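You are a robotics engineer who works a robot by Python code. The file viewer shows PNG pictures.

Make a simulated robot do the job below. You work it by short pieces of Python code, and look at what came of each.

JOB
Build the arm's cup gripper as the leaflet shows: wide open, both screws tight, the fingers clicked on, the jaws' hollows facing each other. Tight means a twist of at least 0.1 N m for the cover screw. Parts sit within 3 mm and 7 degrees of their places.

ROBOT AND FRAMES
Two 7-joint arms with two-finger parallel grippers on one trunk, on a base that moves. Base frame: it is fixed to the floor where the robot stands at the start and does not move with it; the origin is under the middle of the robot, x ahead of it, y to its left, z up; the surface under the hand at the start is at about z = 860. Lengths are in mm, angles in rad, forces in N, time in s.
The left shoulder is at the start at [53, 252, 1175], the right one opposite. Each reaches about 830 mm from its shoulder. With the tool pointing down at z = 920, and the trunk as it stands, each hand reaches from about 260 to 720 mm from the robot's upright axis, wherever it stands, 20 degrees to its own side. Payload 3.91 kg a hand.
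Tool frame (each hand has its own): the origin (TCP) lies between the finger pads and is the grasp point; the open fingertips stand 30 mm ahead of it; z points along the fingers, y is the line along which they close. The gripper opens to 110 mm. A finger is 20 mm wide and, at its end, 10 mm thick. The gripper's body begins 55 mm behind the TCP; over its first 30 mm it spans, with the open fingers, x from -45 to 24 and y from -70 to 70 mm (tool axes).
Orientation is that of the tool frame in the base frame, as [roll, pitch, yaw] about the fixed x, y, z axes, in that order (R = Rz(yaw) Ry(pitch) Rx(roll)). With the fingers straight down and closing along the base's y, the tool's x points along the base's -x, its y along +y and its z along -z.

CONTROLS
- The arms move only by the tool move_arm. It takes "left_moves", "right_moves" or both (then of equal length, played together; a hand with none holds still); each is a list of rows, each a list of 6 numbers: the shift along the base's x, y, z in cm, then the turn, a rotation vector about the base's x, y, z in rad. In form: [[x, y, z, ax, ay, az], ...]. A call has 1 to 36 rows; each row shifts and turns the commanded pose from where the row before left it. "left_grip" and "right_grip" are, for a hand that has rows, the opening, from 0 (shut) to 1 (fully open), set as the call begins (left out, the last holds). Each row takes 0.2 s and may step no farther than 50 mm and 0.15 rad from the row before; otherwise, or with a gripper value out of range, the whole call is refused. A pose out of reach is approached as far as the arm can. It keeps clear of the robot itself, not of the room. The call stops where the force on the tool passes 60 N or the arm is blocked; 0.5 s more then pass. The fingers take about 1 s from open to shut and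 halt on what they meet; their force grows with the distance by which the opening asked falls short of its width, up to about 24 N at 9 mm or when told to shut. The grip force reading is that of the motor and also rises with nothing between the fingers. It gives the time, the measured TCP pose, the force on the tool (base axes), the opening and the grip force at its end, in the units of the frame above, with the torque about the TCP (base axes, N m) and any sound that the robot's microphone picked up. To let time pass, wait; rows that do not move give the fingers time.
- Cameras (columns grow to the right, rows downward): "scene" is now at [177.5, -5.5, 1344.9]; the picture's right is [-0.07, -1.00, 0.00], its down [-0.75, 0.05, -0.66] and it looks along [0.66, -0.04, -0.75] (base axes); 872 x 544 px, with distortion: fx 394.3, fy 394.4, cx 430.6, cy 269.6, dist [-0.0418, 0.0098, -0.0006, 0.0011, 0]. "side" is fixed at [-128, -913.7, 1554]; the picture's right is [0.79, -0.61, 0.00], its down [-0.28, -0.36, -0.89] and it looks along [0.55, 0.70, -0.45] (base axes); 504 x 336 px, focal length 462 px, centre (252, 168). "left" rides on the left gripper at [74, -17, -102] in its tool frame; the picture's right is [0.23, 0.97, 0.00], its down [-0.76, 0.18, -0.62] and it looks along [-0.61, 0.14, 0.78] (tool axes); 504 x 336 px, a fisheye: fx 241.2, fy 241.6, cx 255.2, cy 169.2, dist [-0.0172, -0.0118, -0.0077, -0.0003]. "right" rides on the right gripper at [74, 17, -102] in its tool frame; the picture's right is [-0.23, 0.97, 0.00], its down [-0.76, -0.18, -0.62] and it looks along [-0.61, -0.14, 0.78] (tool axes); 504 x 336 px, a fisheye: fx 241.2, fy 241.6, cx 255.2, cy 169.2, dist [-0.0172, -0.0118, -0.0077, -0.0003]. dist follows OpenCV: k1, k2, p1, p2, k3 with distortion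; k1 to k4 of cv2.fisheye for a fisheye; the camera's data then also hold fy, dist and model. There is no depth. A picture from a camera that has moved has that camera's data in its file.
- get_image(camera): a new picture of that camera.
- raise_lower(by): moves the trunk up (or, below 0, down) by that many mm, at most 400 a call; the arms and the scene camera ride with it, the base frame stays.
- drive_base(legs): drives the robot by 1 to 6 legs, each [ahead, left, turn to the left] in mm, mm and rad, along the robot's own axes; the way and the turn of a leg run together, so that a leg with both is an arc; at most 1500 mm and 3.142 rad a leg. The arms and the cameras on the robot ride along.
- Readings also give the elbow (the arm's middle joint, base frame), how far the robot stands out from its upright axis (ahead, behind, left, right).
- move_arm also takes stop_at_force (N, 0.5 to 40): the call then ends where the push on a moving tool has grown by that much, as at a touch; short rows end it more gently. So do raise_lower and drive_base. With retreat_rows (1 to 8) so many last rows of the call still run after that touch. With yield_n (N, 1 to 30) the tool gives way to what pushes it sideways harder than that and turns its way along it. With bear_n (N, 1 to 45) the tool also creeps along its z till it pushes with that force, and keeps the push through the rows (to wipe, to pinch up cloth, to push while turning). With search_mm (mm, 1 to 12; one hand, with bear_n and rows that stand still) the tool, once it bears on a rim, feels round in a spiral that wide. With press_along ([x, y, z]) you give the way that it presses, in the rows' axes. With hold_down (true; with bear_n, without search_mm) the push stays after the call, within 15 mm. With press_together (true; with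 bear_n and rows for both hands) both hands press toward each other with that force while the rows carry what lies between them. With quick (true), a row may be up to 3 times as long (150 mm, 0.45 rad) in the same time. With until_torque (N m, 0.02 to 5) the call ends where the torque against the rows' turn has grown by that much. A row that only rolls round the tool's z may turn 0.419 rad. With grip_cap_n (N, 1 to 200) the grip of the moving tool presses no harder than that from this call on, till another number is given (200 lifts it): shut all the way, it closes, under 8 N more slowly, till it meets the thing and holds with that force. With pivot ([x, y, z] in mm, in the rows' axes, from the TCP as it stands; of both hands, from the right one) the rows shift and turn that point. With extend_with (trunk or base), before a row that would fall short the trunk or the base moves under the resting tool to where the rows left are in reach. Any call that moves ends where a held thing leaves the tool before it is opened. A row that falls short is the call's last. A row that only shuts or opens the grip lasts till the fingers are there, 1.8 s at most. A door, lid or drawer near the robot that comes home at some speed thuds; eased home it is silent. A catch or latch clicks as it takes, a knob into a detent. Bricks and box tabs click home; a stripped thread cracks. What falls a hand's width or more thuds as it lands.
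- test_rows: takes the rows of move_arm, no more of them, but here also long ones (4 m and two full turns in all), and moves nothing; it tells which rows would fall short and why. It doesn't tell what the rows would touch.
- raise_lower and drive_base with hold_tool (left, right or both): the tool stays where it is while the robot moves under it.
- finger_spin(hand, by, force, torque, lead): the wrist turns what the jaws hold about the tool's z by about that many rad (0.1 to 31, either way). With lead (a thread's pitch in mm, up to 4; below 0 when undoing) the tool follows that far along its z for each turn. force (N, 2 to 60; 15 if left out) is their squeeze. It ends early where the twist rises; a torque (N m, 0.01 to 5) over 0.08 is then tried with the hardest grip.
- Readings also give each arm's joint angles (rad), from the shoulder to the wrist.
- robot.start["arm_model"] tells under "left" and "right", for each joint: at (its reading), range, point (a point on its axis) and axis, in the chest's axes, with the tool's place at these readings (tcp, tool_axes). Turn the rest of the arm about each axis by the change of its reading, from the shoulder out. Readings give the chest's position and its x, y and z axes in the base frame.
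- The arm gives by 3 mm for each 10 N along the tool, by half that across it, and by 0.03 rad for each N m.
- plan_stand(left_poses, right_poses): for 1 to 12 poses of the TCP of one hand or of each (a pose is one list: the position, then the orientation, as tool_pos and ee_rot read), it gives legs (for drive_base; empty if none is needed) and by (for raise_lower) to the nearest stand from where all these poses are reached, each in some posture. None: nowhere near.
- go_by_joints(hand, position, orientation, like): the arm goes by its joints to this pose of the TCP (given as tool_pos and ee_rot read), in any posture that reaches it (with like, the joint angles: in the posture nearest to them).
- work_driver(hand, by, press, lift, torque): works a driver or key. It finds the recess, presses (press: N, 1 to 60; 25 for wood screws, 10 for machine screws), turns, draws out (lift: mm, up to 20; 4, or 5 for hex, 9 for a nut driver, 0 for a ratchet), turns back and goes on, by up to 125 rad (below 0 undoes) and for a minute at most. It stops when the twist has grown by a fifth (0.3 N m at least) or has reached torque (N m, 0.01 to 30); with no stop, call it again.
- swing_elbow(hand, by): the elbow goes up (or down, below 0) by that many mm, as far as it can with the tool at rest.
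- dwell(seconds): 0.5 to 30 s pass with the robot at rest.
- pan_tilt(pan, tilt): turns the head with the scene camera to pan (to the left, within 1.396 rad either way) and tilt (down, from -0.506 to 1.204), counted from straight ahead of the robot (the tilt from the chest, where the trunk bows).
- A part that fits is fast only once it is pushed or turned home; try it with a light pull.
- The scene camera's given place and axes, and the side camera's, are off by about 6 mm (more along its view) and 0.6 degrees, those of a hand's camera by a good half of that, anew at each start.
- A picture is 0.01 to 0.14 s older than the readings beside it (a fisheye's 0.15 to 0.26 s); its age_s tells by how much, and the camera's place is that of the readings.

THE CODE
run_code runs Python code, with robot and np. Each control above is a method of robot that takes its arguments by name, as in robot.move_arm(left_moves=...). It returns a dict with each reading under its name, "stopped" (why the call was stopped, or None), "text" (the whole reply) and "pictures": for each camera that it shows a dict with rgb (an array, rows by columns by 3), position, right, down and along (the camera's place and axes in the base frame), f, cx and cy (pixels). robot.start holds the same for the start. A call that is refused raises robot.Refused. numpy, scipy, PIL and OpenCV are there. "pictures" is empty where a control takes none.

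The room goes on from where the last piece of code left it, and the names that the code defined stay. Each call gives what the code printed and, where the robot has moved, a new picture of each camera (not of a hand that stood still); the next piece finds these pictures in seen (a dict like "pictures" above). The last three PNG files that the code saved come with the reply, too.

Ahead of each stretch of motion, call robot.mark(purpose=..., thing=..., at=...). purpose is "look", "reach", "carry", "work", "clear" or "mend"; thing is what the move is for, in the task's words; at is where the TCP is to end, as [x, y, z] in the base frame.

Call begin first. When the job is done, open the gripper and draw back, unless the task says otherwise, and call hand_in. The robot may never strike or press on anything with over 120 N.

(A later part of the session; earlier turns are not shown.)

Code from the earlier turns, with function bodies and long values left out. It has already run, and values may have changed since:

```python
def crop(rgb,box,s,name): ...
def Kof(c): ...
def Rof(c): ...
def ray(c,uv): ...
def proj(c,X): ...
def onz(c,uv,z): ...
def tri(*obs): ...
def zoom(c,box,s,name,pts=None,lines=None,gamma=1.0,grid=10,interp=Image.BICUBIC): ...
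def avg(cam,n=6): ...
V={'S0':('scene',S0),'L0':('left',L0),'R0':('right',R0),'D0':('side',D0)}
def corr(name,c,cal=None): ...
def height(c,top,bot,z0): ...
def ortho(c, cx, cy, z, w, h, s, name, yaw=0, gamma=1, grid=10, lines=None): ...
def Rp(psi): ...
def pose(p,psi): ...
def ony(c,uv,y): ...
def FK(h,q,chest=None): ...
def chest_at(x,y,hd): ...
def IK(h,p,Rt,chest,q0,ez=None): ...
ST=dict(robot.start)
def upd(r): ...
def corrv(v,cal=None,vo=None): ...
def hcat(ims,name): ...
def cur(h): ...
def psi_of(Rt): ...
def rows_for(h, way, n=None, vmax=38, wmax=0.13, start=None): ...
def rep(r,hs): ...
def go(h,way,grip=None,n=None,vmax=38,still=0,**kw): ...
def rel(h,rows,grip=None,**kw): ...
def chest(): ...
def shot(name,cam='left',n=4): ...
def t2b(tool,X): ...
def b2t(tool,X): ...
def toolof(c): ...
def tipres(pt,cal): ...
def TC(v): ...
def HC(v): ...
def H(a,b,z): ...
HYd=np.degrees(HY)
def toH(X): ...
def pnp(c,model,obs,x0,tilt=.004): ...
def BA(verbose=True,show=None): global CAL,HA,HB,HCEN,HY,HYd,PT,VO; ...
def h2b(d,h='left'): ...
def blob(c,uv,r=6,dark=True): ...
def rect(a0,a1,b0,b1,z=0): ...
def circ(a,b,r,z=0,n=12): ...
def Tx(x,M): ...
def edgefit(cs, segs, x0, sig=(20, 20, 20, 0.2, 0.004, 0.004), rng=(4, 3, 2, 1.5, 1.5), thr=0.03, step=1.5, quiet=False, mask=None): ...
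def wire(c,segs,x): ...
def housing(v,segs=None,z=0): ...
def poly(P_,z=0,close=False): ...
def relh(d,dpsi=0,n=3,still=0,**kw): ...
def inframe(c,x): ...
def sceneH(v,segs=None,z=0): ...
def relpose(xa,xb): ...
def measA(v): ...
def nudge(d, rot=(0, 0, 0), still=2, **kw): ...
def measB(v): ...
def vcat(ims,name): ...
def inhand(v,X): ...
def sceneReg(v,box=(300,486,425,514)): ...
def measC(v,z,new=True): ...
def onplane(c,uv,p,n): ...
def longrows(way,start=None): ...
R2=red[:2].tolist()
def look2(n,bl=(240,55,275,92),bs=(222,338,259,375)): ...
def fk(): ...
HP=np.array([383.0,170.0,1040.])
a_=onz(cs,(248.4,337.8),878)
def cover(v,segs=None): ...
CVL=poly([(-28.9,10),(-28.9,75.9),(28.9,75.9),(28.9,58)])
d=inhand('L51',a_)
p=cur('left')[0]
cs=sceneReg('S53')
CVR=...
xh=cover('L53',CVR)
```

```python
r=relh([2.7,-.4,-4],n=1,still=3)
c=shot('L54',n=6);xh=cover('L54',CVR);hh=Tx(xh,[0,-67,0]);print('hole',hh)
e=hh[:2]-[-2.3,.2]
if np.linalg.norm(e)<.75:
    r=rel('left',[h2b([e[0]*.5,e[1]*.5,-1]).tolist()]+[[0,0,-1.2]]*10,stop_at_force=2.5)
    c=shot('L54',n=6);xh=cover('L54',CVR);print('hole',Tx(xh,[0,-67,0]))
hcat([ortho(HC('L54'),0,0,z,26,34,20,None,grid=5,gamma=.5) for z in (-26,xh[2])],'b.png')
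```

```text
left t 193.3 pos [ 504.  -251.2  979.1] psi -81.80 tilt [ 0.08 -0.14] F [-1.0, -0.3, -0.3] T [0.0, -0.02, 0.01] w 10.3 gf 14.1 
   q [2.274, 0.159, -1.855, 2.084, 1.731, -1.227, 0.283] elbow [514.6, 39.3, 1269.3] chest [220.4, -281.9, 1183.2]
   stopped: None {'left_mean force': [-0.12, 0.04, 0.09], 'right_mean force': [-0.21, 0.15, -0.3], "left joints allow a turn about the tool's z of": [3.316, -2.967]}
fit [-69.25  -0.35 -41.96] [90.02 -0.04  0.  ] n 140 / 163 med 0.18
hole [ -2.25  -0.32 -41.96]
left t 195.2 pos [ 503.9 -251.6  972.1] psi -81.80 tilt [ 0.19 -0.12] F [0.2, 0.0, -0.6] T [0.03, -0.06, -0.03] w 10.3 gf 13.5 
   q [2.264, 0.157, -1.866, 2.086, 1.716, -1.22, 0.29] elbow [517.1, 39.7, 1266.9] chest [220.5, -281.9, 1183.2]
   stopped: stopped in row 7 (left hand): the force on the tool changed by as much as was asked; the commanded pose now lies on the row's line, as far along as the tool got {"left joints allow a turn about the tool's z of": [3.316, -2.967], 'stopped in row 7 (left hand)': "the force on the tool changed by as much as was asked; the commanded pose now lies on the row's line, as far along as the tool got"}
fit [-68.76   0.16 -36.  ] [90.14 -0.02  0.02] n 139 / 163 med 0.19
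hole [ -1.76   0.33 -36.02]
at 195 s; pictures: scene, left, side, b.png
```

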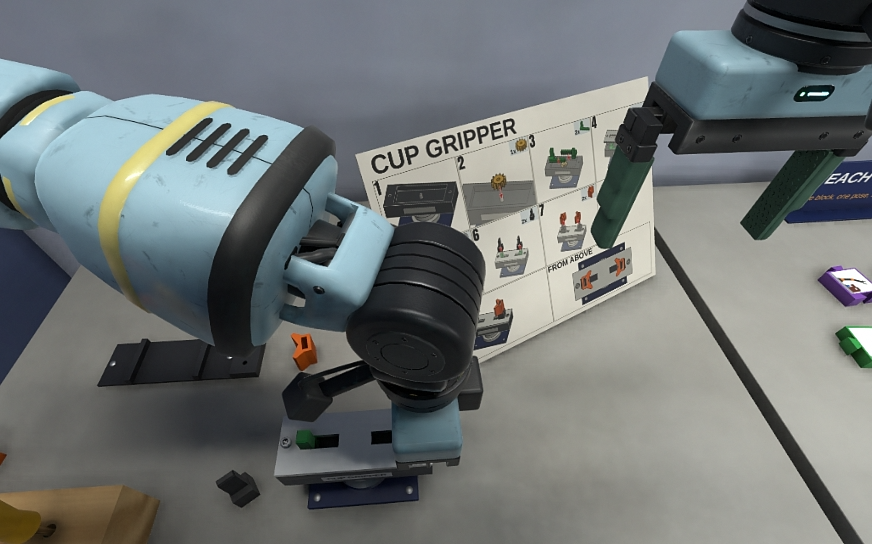

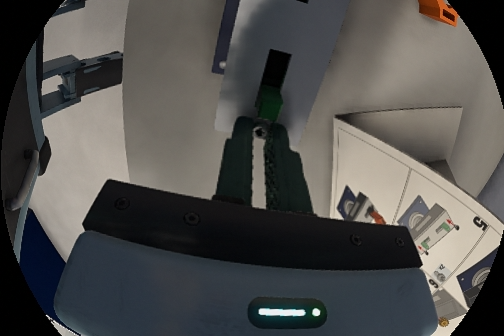

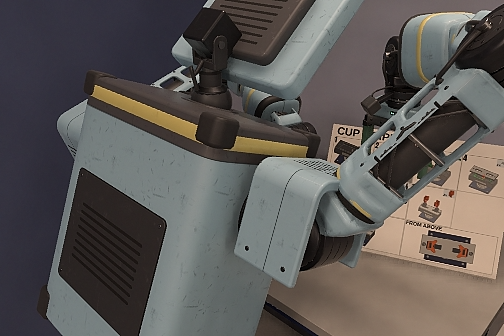

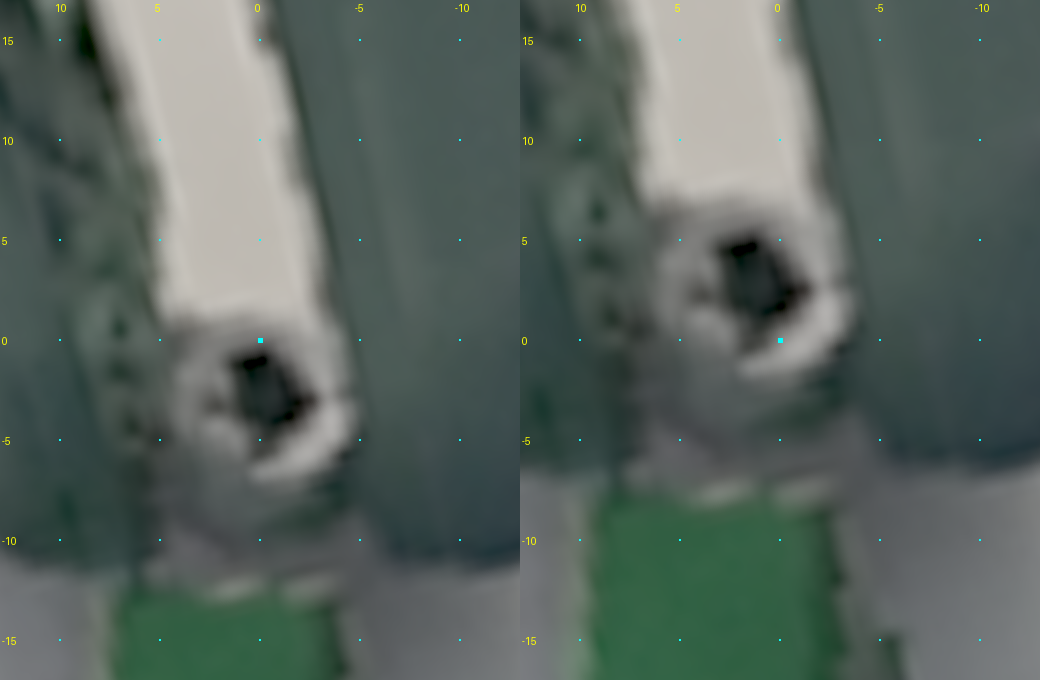

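```python
import inspect
print(cur('left'))
print(PT)
print(ST.keys())
```

```text
(array([ 503.9, -251.6,  972.1]), Rotation.from_matrix(array([[-0.14,  0.99,  0.  ],
                            [ 0.99,  0.14,  0.  ],
                            [ 0.  ,  0.  , -1.  ]])))
{'bFL': array([ 453.24, -137.44,  865.13]), 'bFR': array([ 467.89, -236.61,  864.8 ]), 'cBL': array([ 512.51, -102.6 ,  930.87]), 'cBR': array([ 534.64, -252.39,  930.81]), 'cFL': array([ 455.69, -110.9 ,  930.69]), 'cFR': array([ 477.54, -260.78,  930.72]), 'fingF': array([788.73,   1.27, 919.25]), 'fingN': array([453.27, -56.33, 919.49]), 'g6': array([ 493.43, -183.65,  949.42]), 'gear': array([ 479.25, -320.08,  868.43]), 'hL': array([ 485.61, -115.49,  930.79]), 'hR': array([ 505.09, -247.91,  930.71]), 'jaw1': array([626.15, -83.24, 893.64]), 'leaf': array([ 586.75, -245.63,  860.95]), 'pBL': array([ 509.42, -123.37,  930.86]), 'pBR': array([ 525.76, -233.63,  930.8 ]), 'pFL': array([ 464.52, -129.78,  930.96]), 'pFR': array([ 481.07, -240.12,  930.75]), 'pin': array([ 495.26, -181.6 ,  929.69]), 'postA': array([770.11, -73.05, 893.79]), 'postB': array([758.37, 143.06, 892.81]), 'red': array([ 381.39,  168.61, 1083.09]), 's1': array([636.51,   1.87, 878.29]), 's2': array([602.85,  -2.67, 877.27]), 'vBL': array([621.16, 185.38, 877.89]), 'vBR': array([643.22,  35.22, 877.96]), 'vFL': array([563.57, 177.02, 877.94]), 'vFR': array([585.89,  26.69, 877.45]), 'vL': array([594.06, 172.21, 877.92]), 'vR': array([613.5 ,  40.32, 877.92]), 'wBR': array([436.77,  37.75, 927.72]), 'wFL': array([340.93, 215.04, 927.2 ]), 'wFR': array([367.85,  27.81, 927.92]), 'wFRb': array([368.19,  28.37, 859.09]), 'yel': array([ 392.38,   86.07, 1053.4 ])}
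dict_keys(['stopped', 'text', 'time_s', 'left_tool_pos', 'left_ee_rot', 'left_contact_force', 'left_torque', 'left_width', 'left_finger_force', 'left_joint angles', 'left_elbow', 'right_tool_pos', 'right_ee_rot', 'right_contact_force', 'right_torque', 'right_width', 'right_finger_force', 'right_joint angles', 'right_elbow', 'trunk travel left (down, up)', 'robot x, y, heading', 'stands out', 'chest position', 'chest axes', 'head pan, tilt', 'pictures', 'arm_model', "left joints allow a turn about the tool's z of", 'left_mean force', 'right_mean force', 'stopped in row 6 (left hand)', 'stopped in row 8 (left hand)', 'stopped in row 9 (left hand)', 'stopped in row 4 (left hand)', 'stopped in row 10 (left hand)', 'turned', 'stopped in row 17 (left hand)', 'left hand out of reach, approached as far as the arm can', 'stopped in row 7 (left hand)'])
at 195 s; pictures: none, as the robot has not moved
```

```python
p,_=cur('left')
robot.mark(purpose='clear',thing='second cover screw',at=H(0,-45,1015).tolist())
rel('left',[[0,0,0]],grip=24/110)
go('left',[(p+[0,0,24],None),(H(0,-45,1015),None)],still=2)
c=shot('L55');cs=shot('S55','scene')
pts=[H(0,67,944),H(0,-67,944),H(0,67,937),H(0,-67,937)]
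print(proj(cs,pts),proj(c,pts))
u=proj(cs,H(0,0,937))
zoom(cs,(u[0]-80,u[1]-45,u[0]+80,u[1]+45),8,'a.png',gamma=.7)
zoom(c,(150,0,400,300),4,'b.png',gamma=.7,grid=20)
```

```text
left t 195.8 pos [ 503.8 -251.6  972.1] psi -81.80 tilt [ 0.19 -0.12] F [0.0, 0.3, 0.1] T [-0.04, -0.01, 0.02] w 24.1 gf 0.0 
   q [2.264, 0.157, -1.866, 2.086, 1.716, -1.22, 0.29] elbow [517.1, 39.7, 1266.9] chest [220.5, -281.9, 1183.2]
   stopped: None {'left_mean force': [0.17, 0.11, 0.42], 'right_mean force': [0.06, -0.32, -0.04], "left joints allow a turn about the tool's z of": [3.316, -2.967]}
left t 197.0 pos [ 500.2 -228.  1016.9] psi -81.80 tilt [ 0.08 -0.14] F [0.6, -0.3, 1.5] T [-0.02, -0.03, 0.0] w 24.1 gf 0.1 
   q [2.328, 0.26, -1.789, 2.147, 1.805, -1.288, 0.244] elbow [501.5, 71.3, 1286.3] chest [220.6, -282.1, 1183.2]
   stopped: None {'left_mean force': [-0.58, 0.19, 0.05], 'right_mean force': [-0.03, 0.25, 0.43], "left joints allow a turn about the tool's z of": [3.316, -3.142]}
[[284.69 441.49]
 [420.52 431.27]
 [286.68 443.79]
 [420.66 433.67]] [[297.98 -32.16]
 [252.68 130.21]
 [296.33 -30.77]
 [252.74 126.17]]
at 197 s; pictures: scene, left, side, a.png, b.png
```

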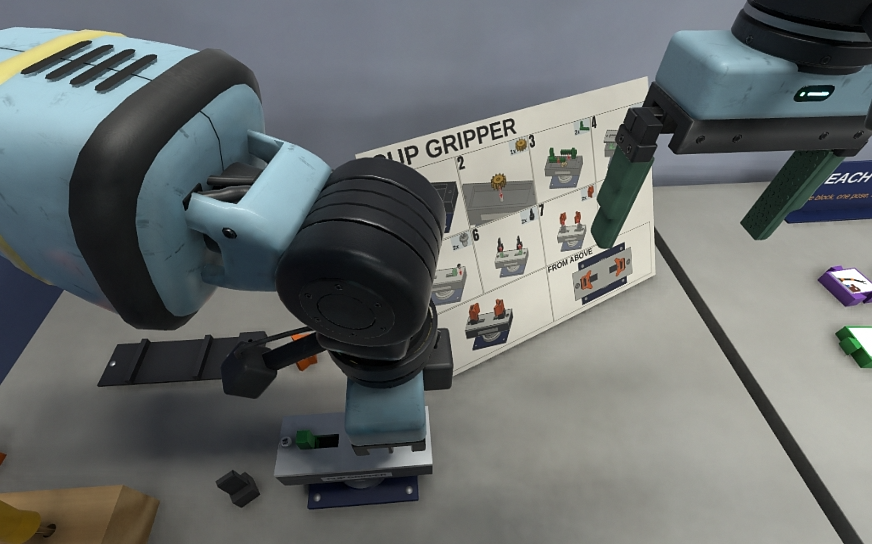

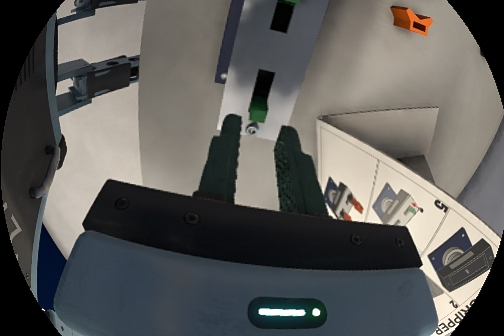

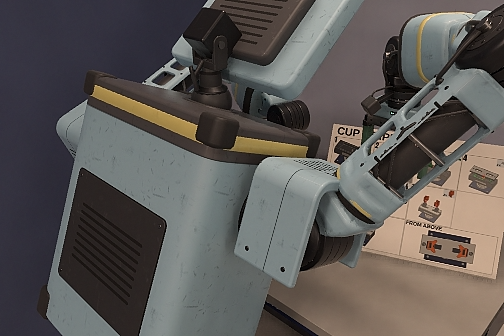

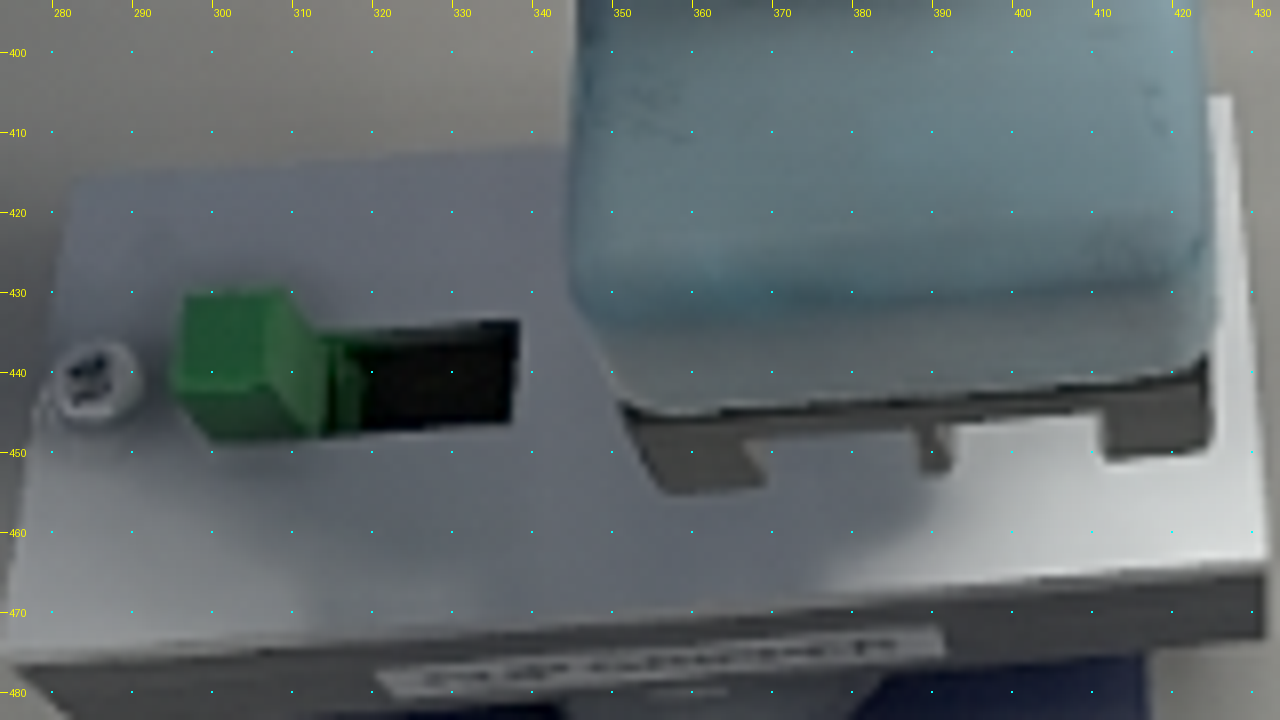

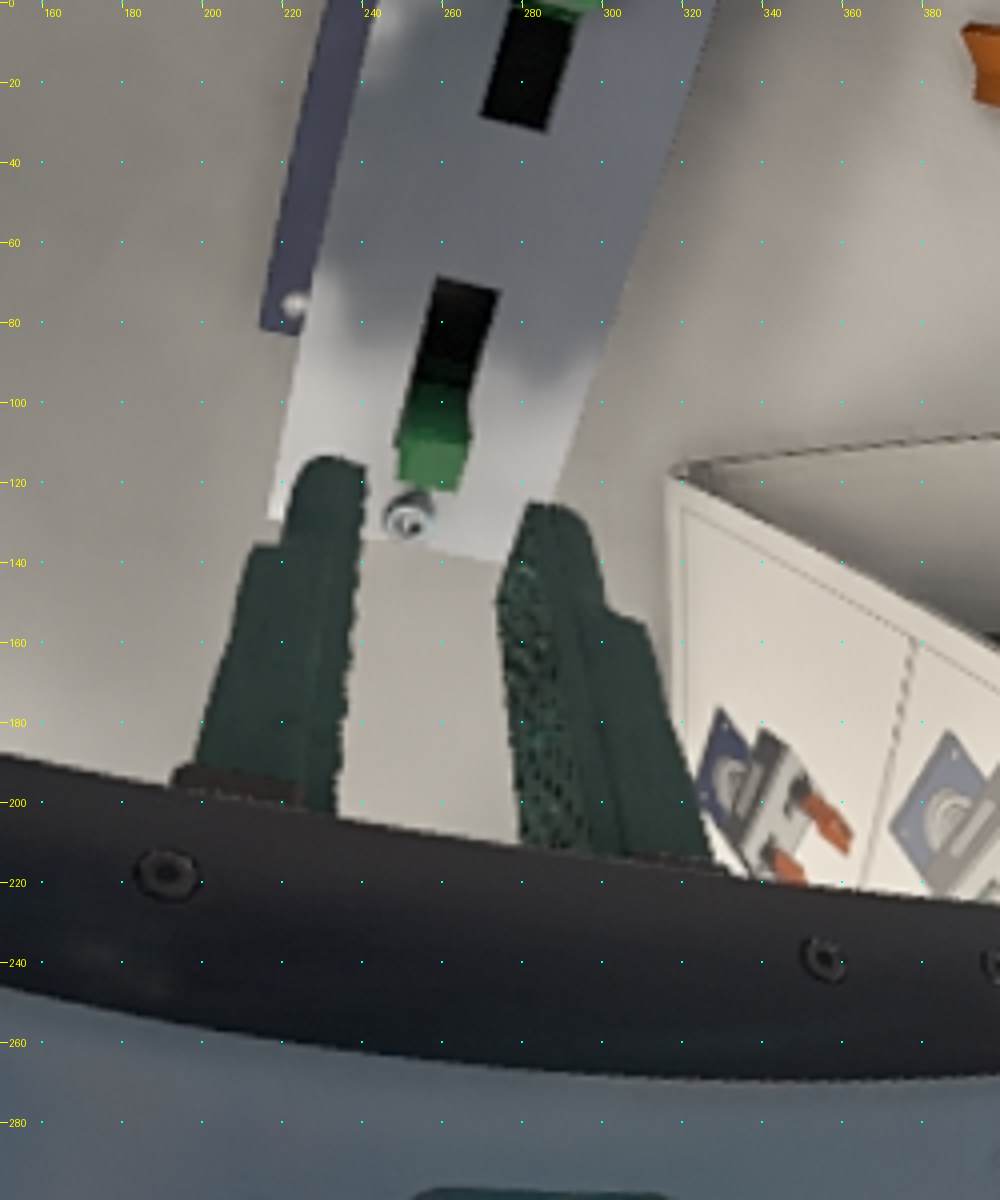

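```python
for k in V:
    cam,c_=V[k]
    if cam=='left':
        p_,R_=toolof(c_); print(k,np.round(p_,1),round(psi_of(R_),1))
print(R2,HP)
way=[((500,-70,1085),-55),((455,105,1135),-10),((383,169.8,1126),8.5)]
print(robot.test_rows(left_moves=longrows(way))['text'])
```

```text
L0 [ 438.4  146.4 1106.9] -0.0
L1 [ 599.7  -79.3 1106. ] 8.1
L2 [ 477.1 -320.3  926.4] -16.0
L3 [ 532.9 -322.9  901.3] -21.6
L4 [ 568.8 -327.9  890.5] 8.6
L5 [ 568.6 -327.9  890.1] 8.6
L6 [ 494.  -184.7  971.1] -6.8
L7 [ 498.2 -181.4  962.7] -6.7
L8 [ 494.7 -182.   962.6] -6.7
L9 [ 495.2 -183.5  951.9] -6.8
L10 [768.2 -71.1 932.4] -49.5
L11 [771.6 -73.9 901.9] -50.0
L12 [ 487.6 -136.5  977.7] 8.1
L13 [ 489.7 -134.4  976.5] 8.6
L14 [ 488.9 -136.   964.4] 8.6
L15 [760.1 141.8 929. ] -80.2
L16 [755.4 144.3 903.1] -80.7
L17 [ 499.9 -227.4  981.7] -81.6
L18 [ 501.1 -230.5  977. ] -81.6
L19 [ 501.1 -230.5  977. ] -81.6
L20 [ 500.3 -228.2  977.3] -81.6
L21 [ 502.1 -228.4  965.6] -81.6
L22 [603.3 107.9 917.8] -81.6
L23 [602.7 104.8 899.6] -81.6
L24 [ 495.  -183.4  990. ] -81.6
L26 [ 494.8 -180.9  963. ] -81.6
L27 [ 494.7 -180.9  963. ] -81.6
L31 [ 493.9 -183.9  962.3] -81.7
L32 [ 383.9  168.6 1122.3] 8.1
L33 [ 382.7  169.  1038.9] 8.5
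L34 [ 383.1  169.1 1038.6] 8.5
L35 [ 603.    -1.9 1077.2] -34.7
L36 [ 602.2   -5.4 1092.4] -34.7
L37 [ 602.4   -4.5 1058.5] -34.5
L38 [ 601.9   -3.4 1050.3] -34.6
L39 [ 600.8   -3.5 1056. ] -34.6
L40 [ 600.6   -1.6 1051.8] 5.4
L41 [ 600.6   -1.9 1050.5] -39.1
L42 [ 601.5   -1.5 1061.8] -39.1
L43 [ 382.4  168.5 1112.7] 8.4
L44 [603.1  -4.1 920.7] 29.8
L45 [601.5  -4.  902.3] 29.7
L46 [602.5  -3.6 902.7] 29.8
L47 [ 483.8 -112.5  982. ] -81.5
L48 [ 484.5 -114.1  980.2] -81.5
L49 [ 483.3 -115.2  969.9] -81.4
L50 [ 483.4 -115.3  969.9] -81.4
L51 [637.5   1.7 916. ] -81.6
L52 [637.9  -0.3 905.1] -81.8
L53 [ 504.4 -248.9  981.7] -81.9
L54 [ 504.  -252.1  973. ] -81.8
L55 [ 500.8 -226.8 1015.3] -81.9
[381.3858549940291, 168.6083518615456] [ 383.  170. 1040.]
every row is in reach
at 197 s; pictures: scene, side
```

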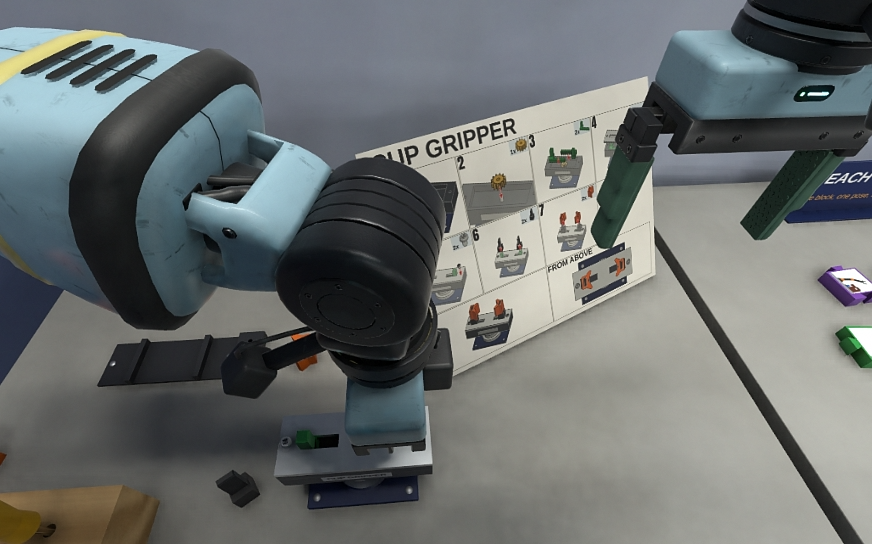

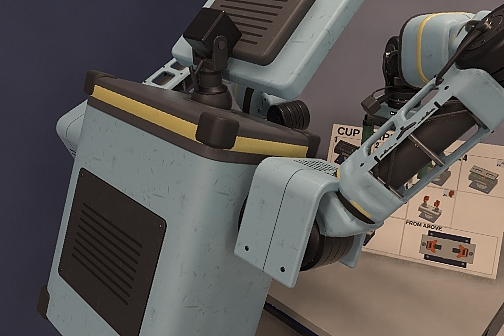

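```python
robot.mark(purpose='reach',thing='red electric driver',at=[383,170,1040])
go('left',way,grip=64/110,still=2,grip_cap_n=200)
c=shot('L56',n=6)
hcat([zoom(V['L32'][1],(160,40,360,260),4,None,grid=20,gamma=.7),zoom(c,(160,40,360,260),4,None,grid=20,gamma=.7)],'a.png')
print(toolof(V['L32'][1])[0],toolof(V['L56'][1])[0],V['L32'][1]['tool'][0],V['L33'][1]['tool'][0],V['L34'][1]['tool'][0])
```

```text
left t 200.8 pos [ 386.7  171.2 1124.2] psi 8.63 tilt [-0.36  0.24] F [-0.3, -0.1, -0.1] T [0.03, 0.0, 0.0] w 64.1 gf 0.1 
   q [2.496, 1.696, -1.539, 2.337, 1.946, -2.012, 0.735] elbow [143.4, 297.5, 1173.7] chest [219.2, -281.9, 1186.7]
   stopped: None {'left_mean force': [-0.3, 0.63, -0.25], 'right_mean force': [0.29, -0.25, -0.5], "left joints allow a turn about the tool's z of": [3.665, -2.269]}
[ 383.9   168.6  1122.28] [ 385.3   170.   1123.36] [ 383.8  168.1 1122. ] [ 383.9  171.3 1039.9] [ 382.4  169.8 1040.1]
at 201 s; pictures: scene, left, side, a.png
```

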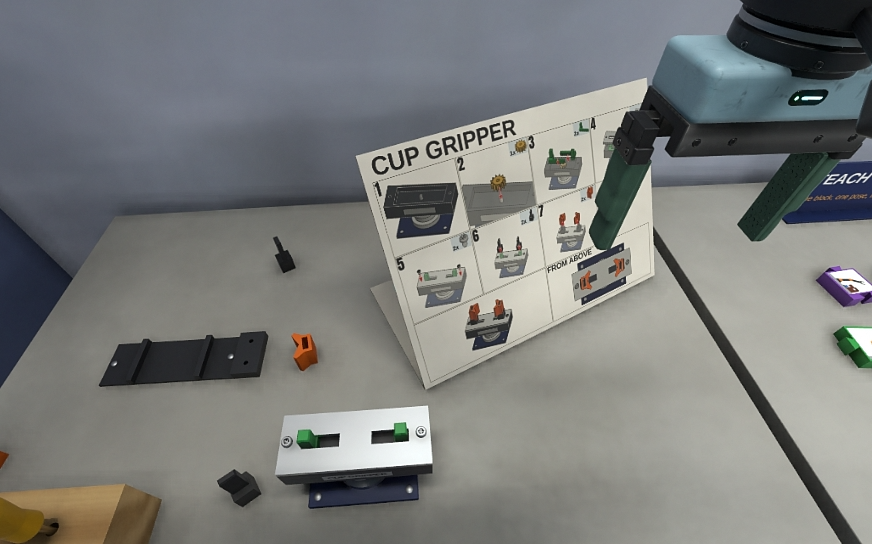

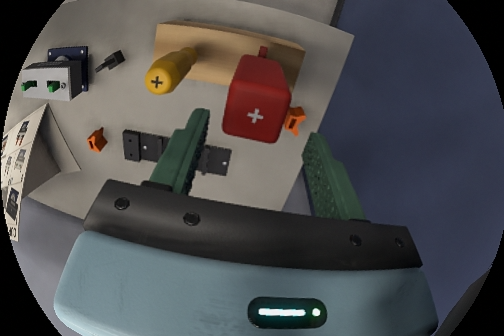

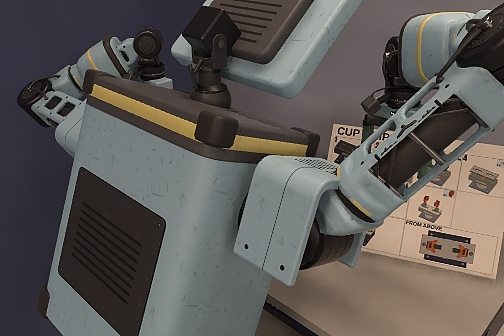

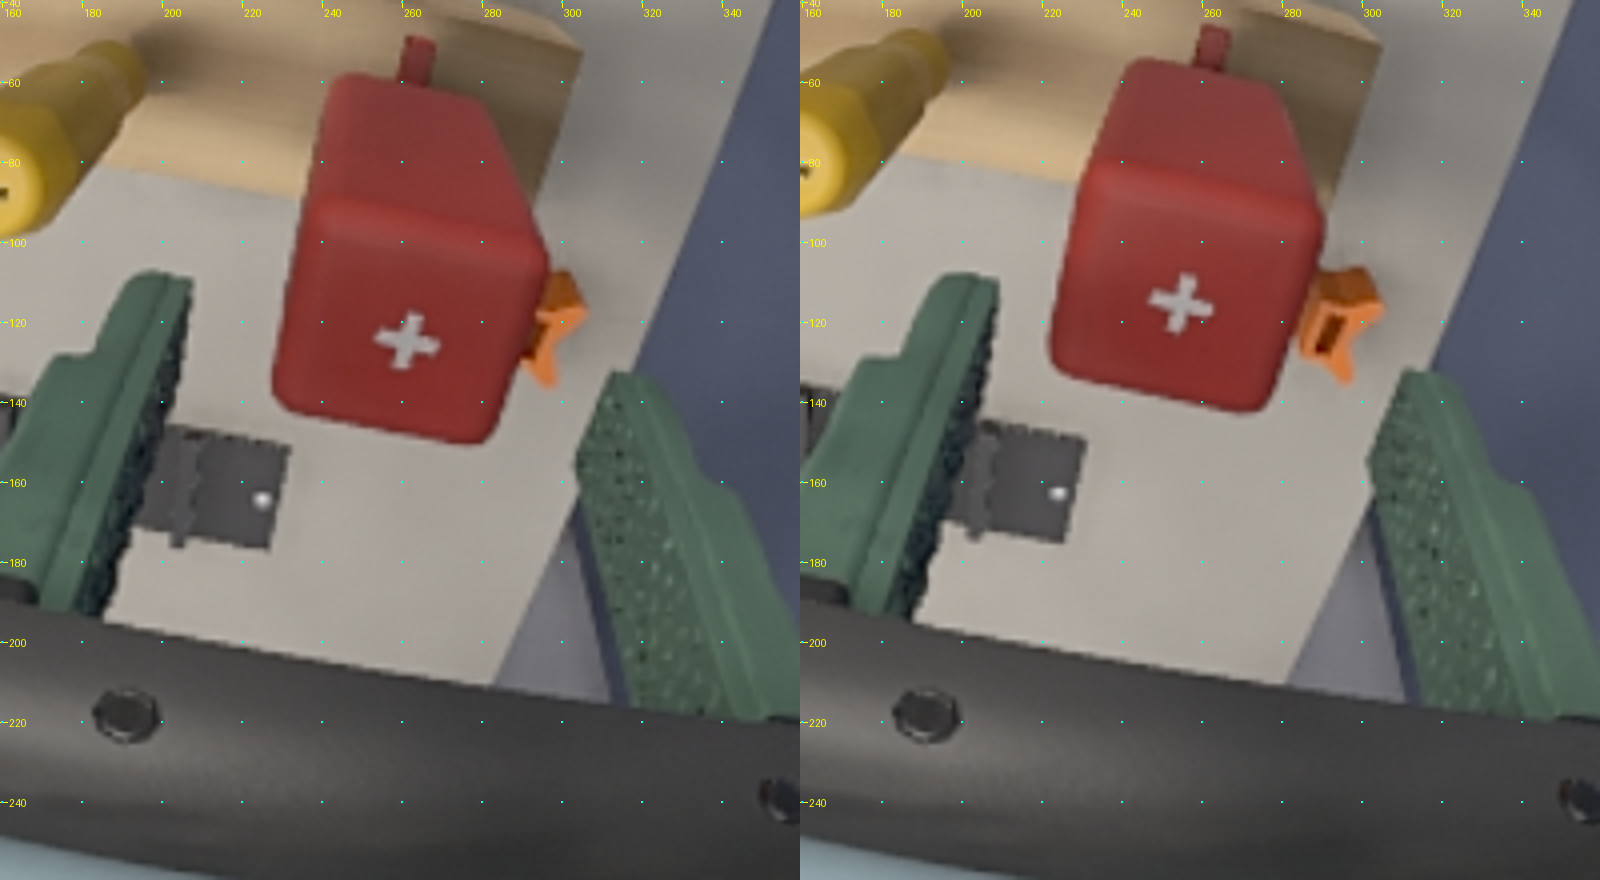

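```python
for v,uv in (('L32',(261.3,124.8)),('L56',(254.7,115.5))):
    print(v,onz(corrv(v),uv,1083), inhand(v,onz(corrv(v),uv,1083)))
cs=shot('S56','scene',n=8)
sr=sceneReg('S56')
zoom(cs,(270,400,440,470),9,'a.png',gamma=.9)
```

```text
L32 [ 382.2   170.42 1083.  ] [ -1.28   1.92 -39.29]
L56 [ 379.39  165.01 1083.  ] [ -6.41  -3.79 -40.41]
shift [ 0.67 -1.66] 0.95
at 201 s; pictures: a.png
```

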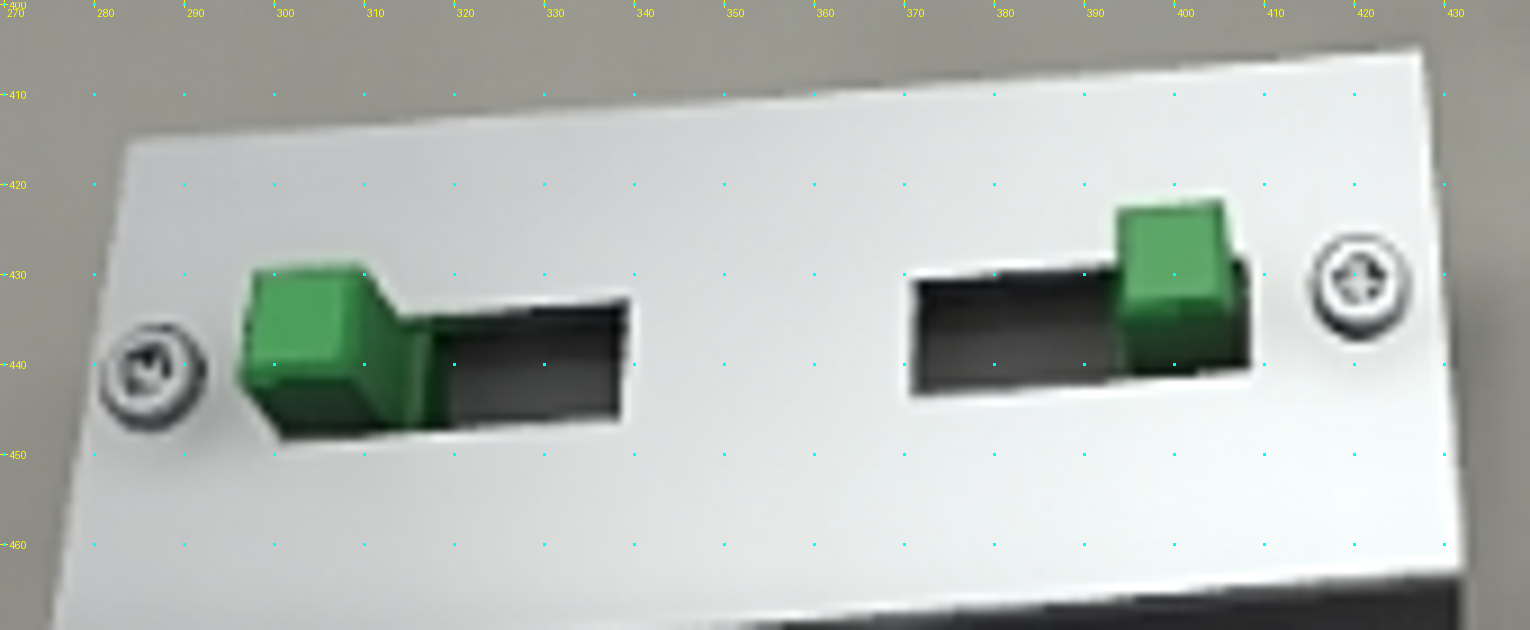

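```python
go('left',[((382.3,168.3,1100),8.5),((382.3,169.2,1040),8.5)],vmax=28,still=1)
rel('left',[[0,0,0]],grip=0,grip_cap_n=200)
c=shot('L57',n=4)
hcat([zoom(V['L34'][1],(160,0,360,260),3,None,grid=20,gamma=.7),zoom(c,(160,0,360,260),3,None,grid=20,gamma=.7)],'a.png')
```

```text
left t 202.4 pos [ 379.8  169.5 1041.5] psi 8.57 tilt [ 0.07 -0.22] F [0.6, 0.1, 0.0] T [-0.02, 0.0, -0.02] w 64.1 gf 0.1 
   q [2.33, 1.822, -1.669, 2.457, 1.714, -1.803, 0.663] elbow [104.6, 289.2, 1156.4] chest [219.0, -281.9, 1186.7]
   stopped: None {"left joints allow a turn about the tool's z of": [3.665, -2.269]}
left t 203.5 pos [ 379.8  169.5 1041.6] psi 8.57 tilt [ 0.2  -0.32] F [1.1, 0.9, -0.1] T [0.03, 0.02, 0.01] w 41.9 gf 24.3 
   q [2.33, 1.822, -1.667, 2.459, 1.714, -1.803, 0.665] elbow [104.6, 289.2, 1156.4] chest [219.0, -281.9, 1186.7]
   stopped: None {'left_mean force': [-0.04, 0.04, -0.01], 'right_mean force': [0.14, 0.09, -0.29], "left joints allow a turn about the tool's z of": [3.665, -2.269]}
at 204 s; pictures: scene, left, side, a.png
```

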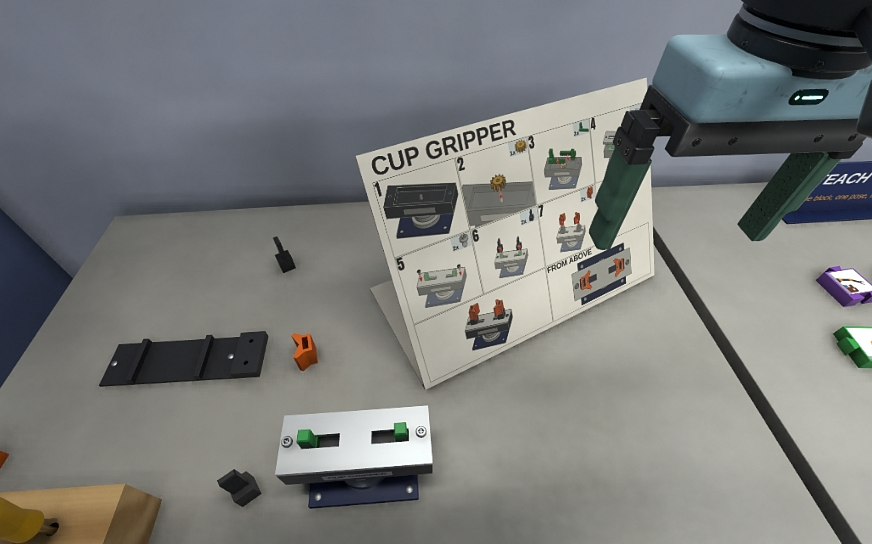

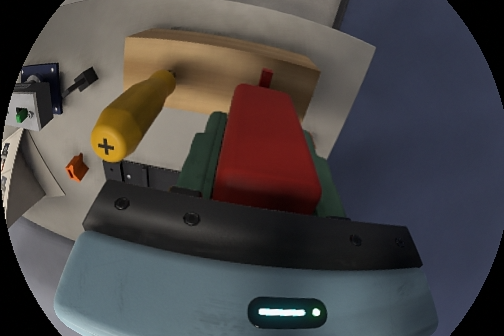

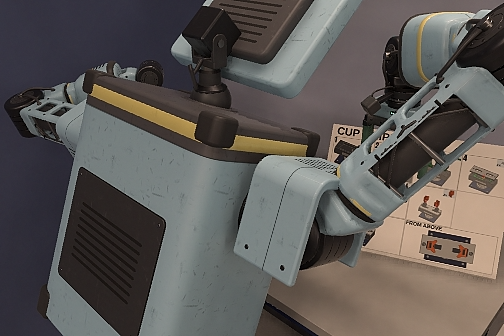

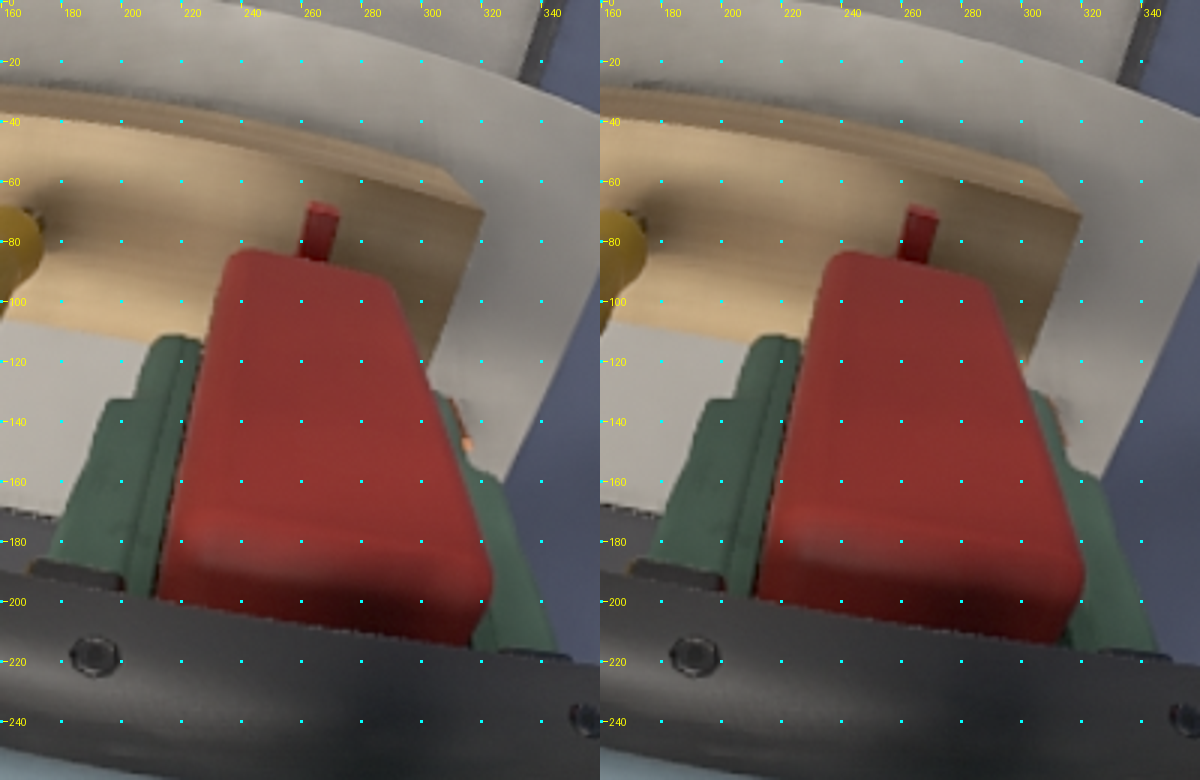

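```python
p,_=cur('left');HP2=p.copy()
way=[(p+[0,0,45],None),(p+[0,0,74],None),((450,160,1122),4),((505,30,1134),-20),(H(0,67,1134),-35)]
print(robot.test_rows(left_moves=longrows(way+[(H(0,67,1115),None),(H(0,67,1145),None),(H(0,-67,1145),None),(H(0,-67,1115),None)]))['text'])
```

```text
every row is in reach
at 204 s; pictures: scene, side
```

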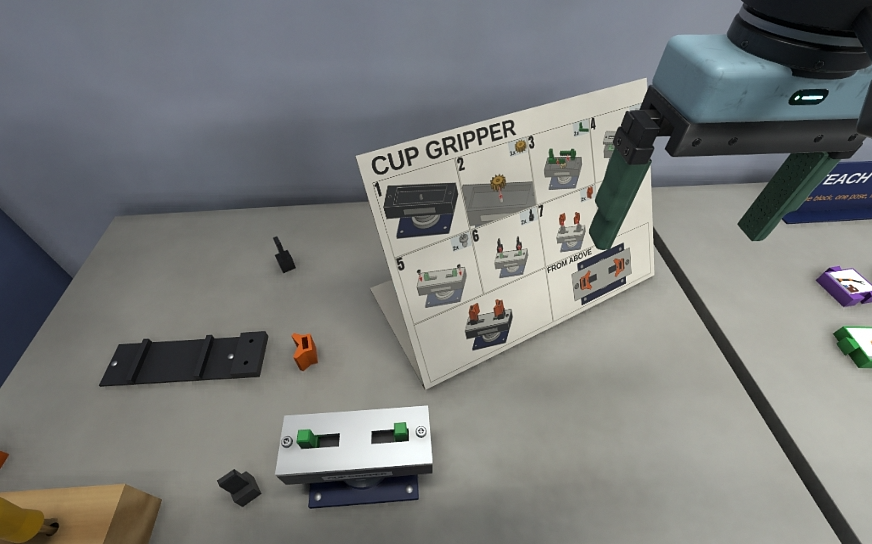

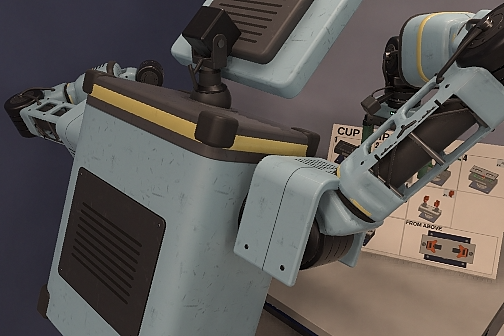

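```python
robot.mark(purpose='carry',thing='red electric driver to the left cover screw',at=H(0,68,1134).tolist())
way=[(p+[0,0,45],None),(p+[0,0,75],None),((450,160,1123),4),((505,30,1136),-20),(H(-1,69,1135),-35)]
go('left',way,still=3)
c=shot('L58',n=6);cs=shot('S58','scene',n=6)
hcat([zoom(c,(225,45,290,105),13,None,grid=5,gamma=.7),zoom(cs,(255,395,320,455),13,None,grid=5,gamma=.7)],'a.png')
```

```text
left t 207.0 pos [ 485.5 -114.3 1134.8] psi -35.27 tilt [-0.04 -0.11] F [0.2, 0.2, -3.4] T [0.03, 0.0, -0.01] w 41.9 gf 24.0 
   q [2.368, 0.67, -1.443, 2.251, 2.047, -1.655, 0.867] elbow [431.7, 187.8, 1286.7] chest [220.2, -281.8, 1182.3]
   stopped: None {'left_mean force': [-0.25, -0.33, -3.33], 'right_mean force': [-0.1, -0.03, -0.25], "left joints allow a turn about the tool's z of": [4.014, -2.443]}
at 207 s; pictures: scene, left, side, a.png
```

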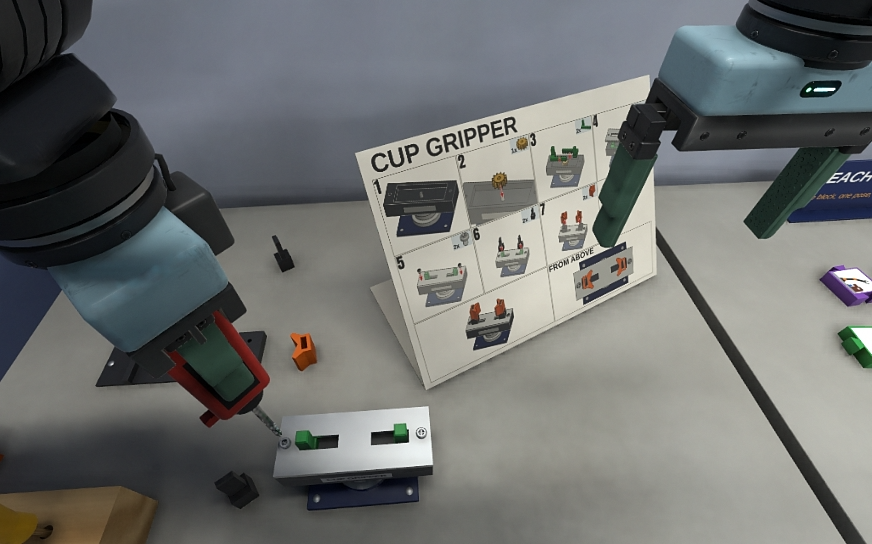

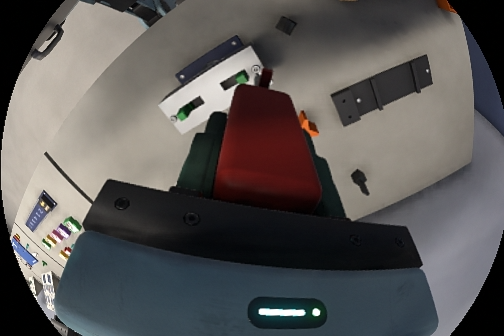

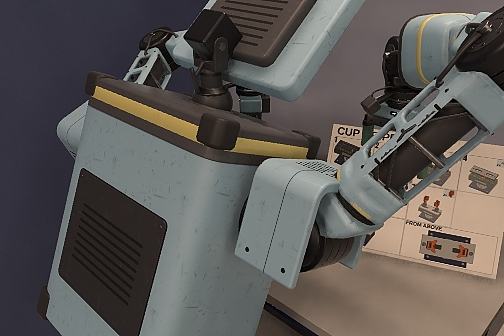

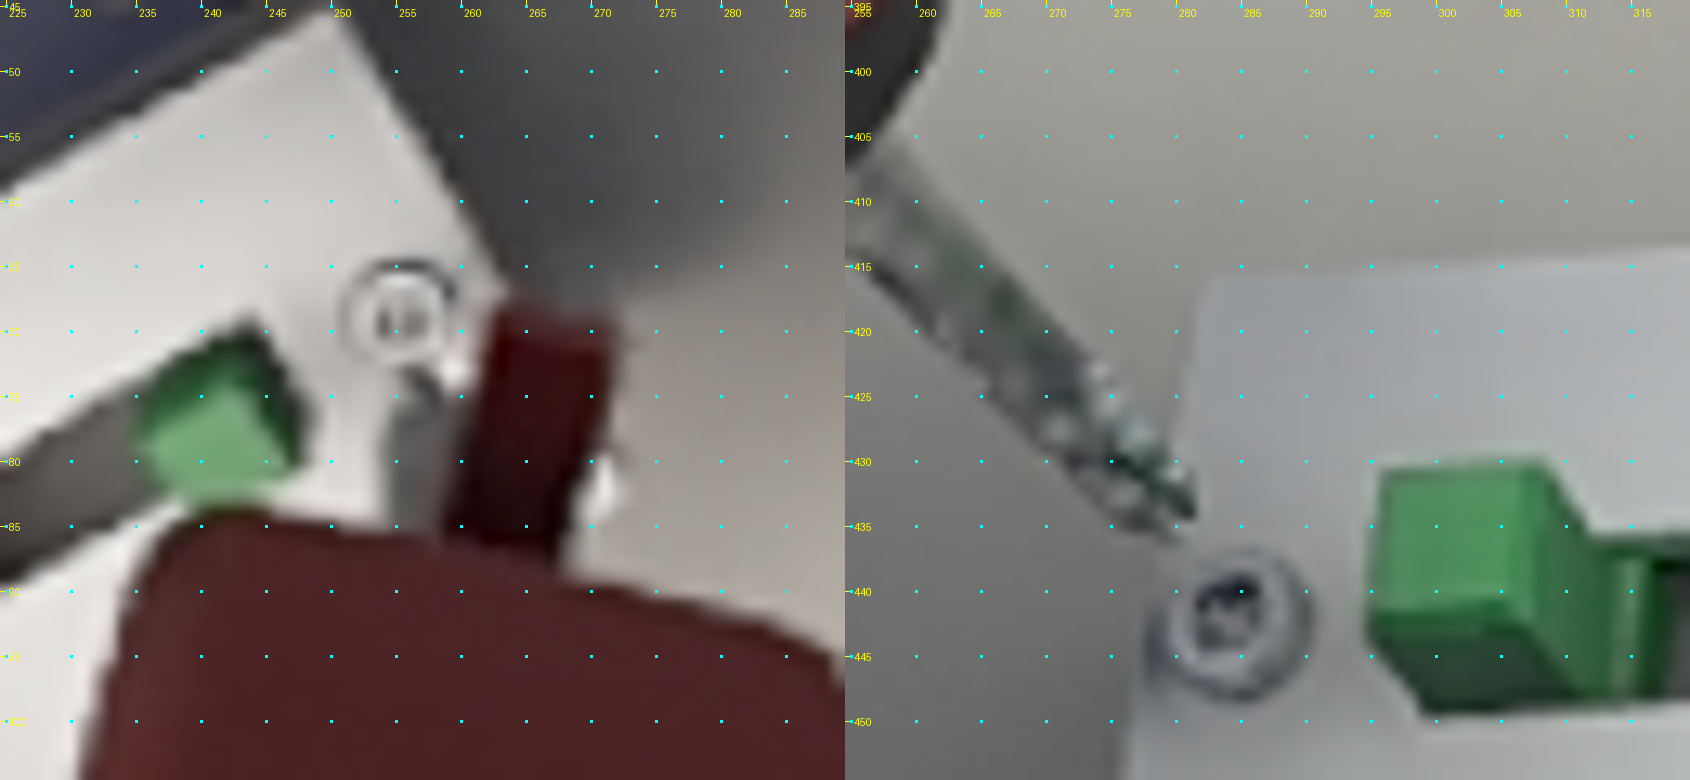

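```python
def tipoff(c,cs,hL,hS,tL,tS,Xh):
    # shift each camera so that the head lands on its known place, then triangulate the tip
    dL=proj(c,Xh)-np.array(hL);dS=proj(cs,Xh)-np.array(hS)
    X,e=tri((c,np.array(tL)+dL),(cs,np.array(tS)+dS))
    print('px shifts',dL,dS,'tip-head',X-Xh,e)
    for dz in (6,8,10,12,14,16): print(dz,onz(c,np.array(tL)+dL,Xh[2]+dz)-Xh,onz(cs,np.array(tS)+dS,Xh[2]+dz)-Xh)
tipoff(c,cs,(255.5,69.2),(284.2,441.6),(256.6,72.5),(280.7,435.2),H(0,67,944))
print(inhand('L58',H(0,67,944)),onz(HC('L58'),(255.5,69.2),-190.5),onz(HC('L58'),(256.6,72.5),-177.5))
```

```text
px shifts [ 0.42 -0.27] [-0.19  0.61] tip-head [ 1.87  0.75 11.51] [[0.1, 0.3], [-0.1, 0.4]]
6 [2.94 0.24 6.  ] [3.93 2.94 6.  ]
8 [2.41 0.44 8.  ] [3.32 2.15 8.  ]
10 [ 1.88  0.64 10.  ] [ 2.71  1.36 10.  ]
12 [ 1.35  0.84 12.  ] [ 2.11  0.57 12.  ]
14 [ 0.82  1.03 14.  ] [ 1.5  -0.22 14.  ]
16 [ 0.29  1.23 16.  ] [ 0.89 -1.02 16.  ]
[   1.37   -0.7  -190.74] [   1.77   -1.13 -190.5 ] [   2.14    0.27 -177.5 ]
at 207 s; pictures: none, as the robot has not moved
```

```python
rel('left',[[-.7,-.4,-3.5],[-.4,-.2,-2.5],[0,0,0],[0,0,0]])
c=shot('L59',n=6);cs=shot('S59','scene',n=6)
hcat([zoom(c,(240,55,275,90),22,None,grid=5,gamma=.7),zoom(cs,(265,420,300,455),22,None,grid=5,gamma=.7)],'a.png')
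```

```text
left t 207.9 pos [ 483.1 -113.9 1127.3] psi -35.10 tilt [-0.09 -0.07] F [0.4, -0.3, -3.4] T [-0.05, 0.04, -0.02] w 41.9 gf 23.9 
   q [2.356, 0.675, -1.45, 2.269, 2.033, -1.644, 0.874] elbow [430.2, 190.2, 1281.3] chest [220.1, -281.9, 1182.3]
   stopped: None {'left_mean force': [-0.03, -0.27, -3.41], 'right_mean force': [0.17, 0.11, 0.05], "left joints allow a turn about the tool's z of": [4.014, -2.443]}
at 208 s; pictures: scene, left, side, a.png
```

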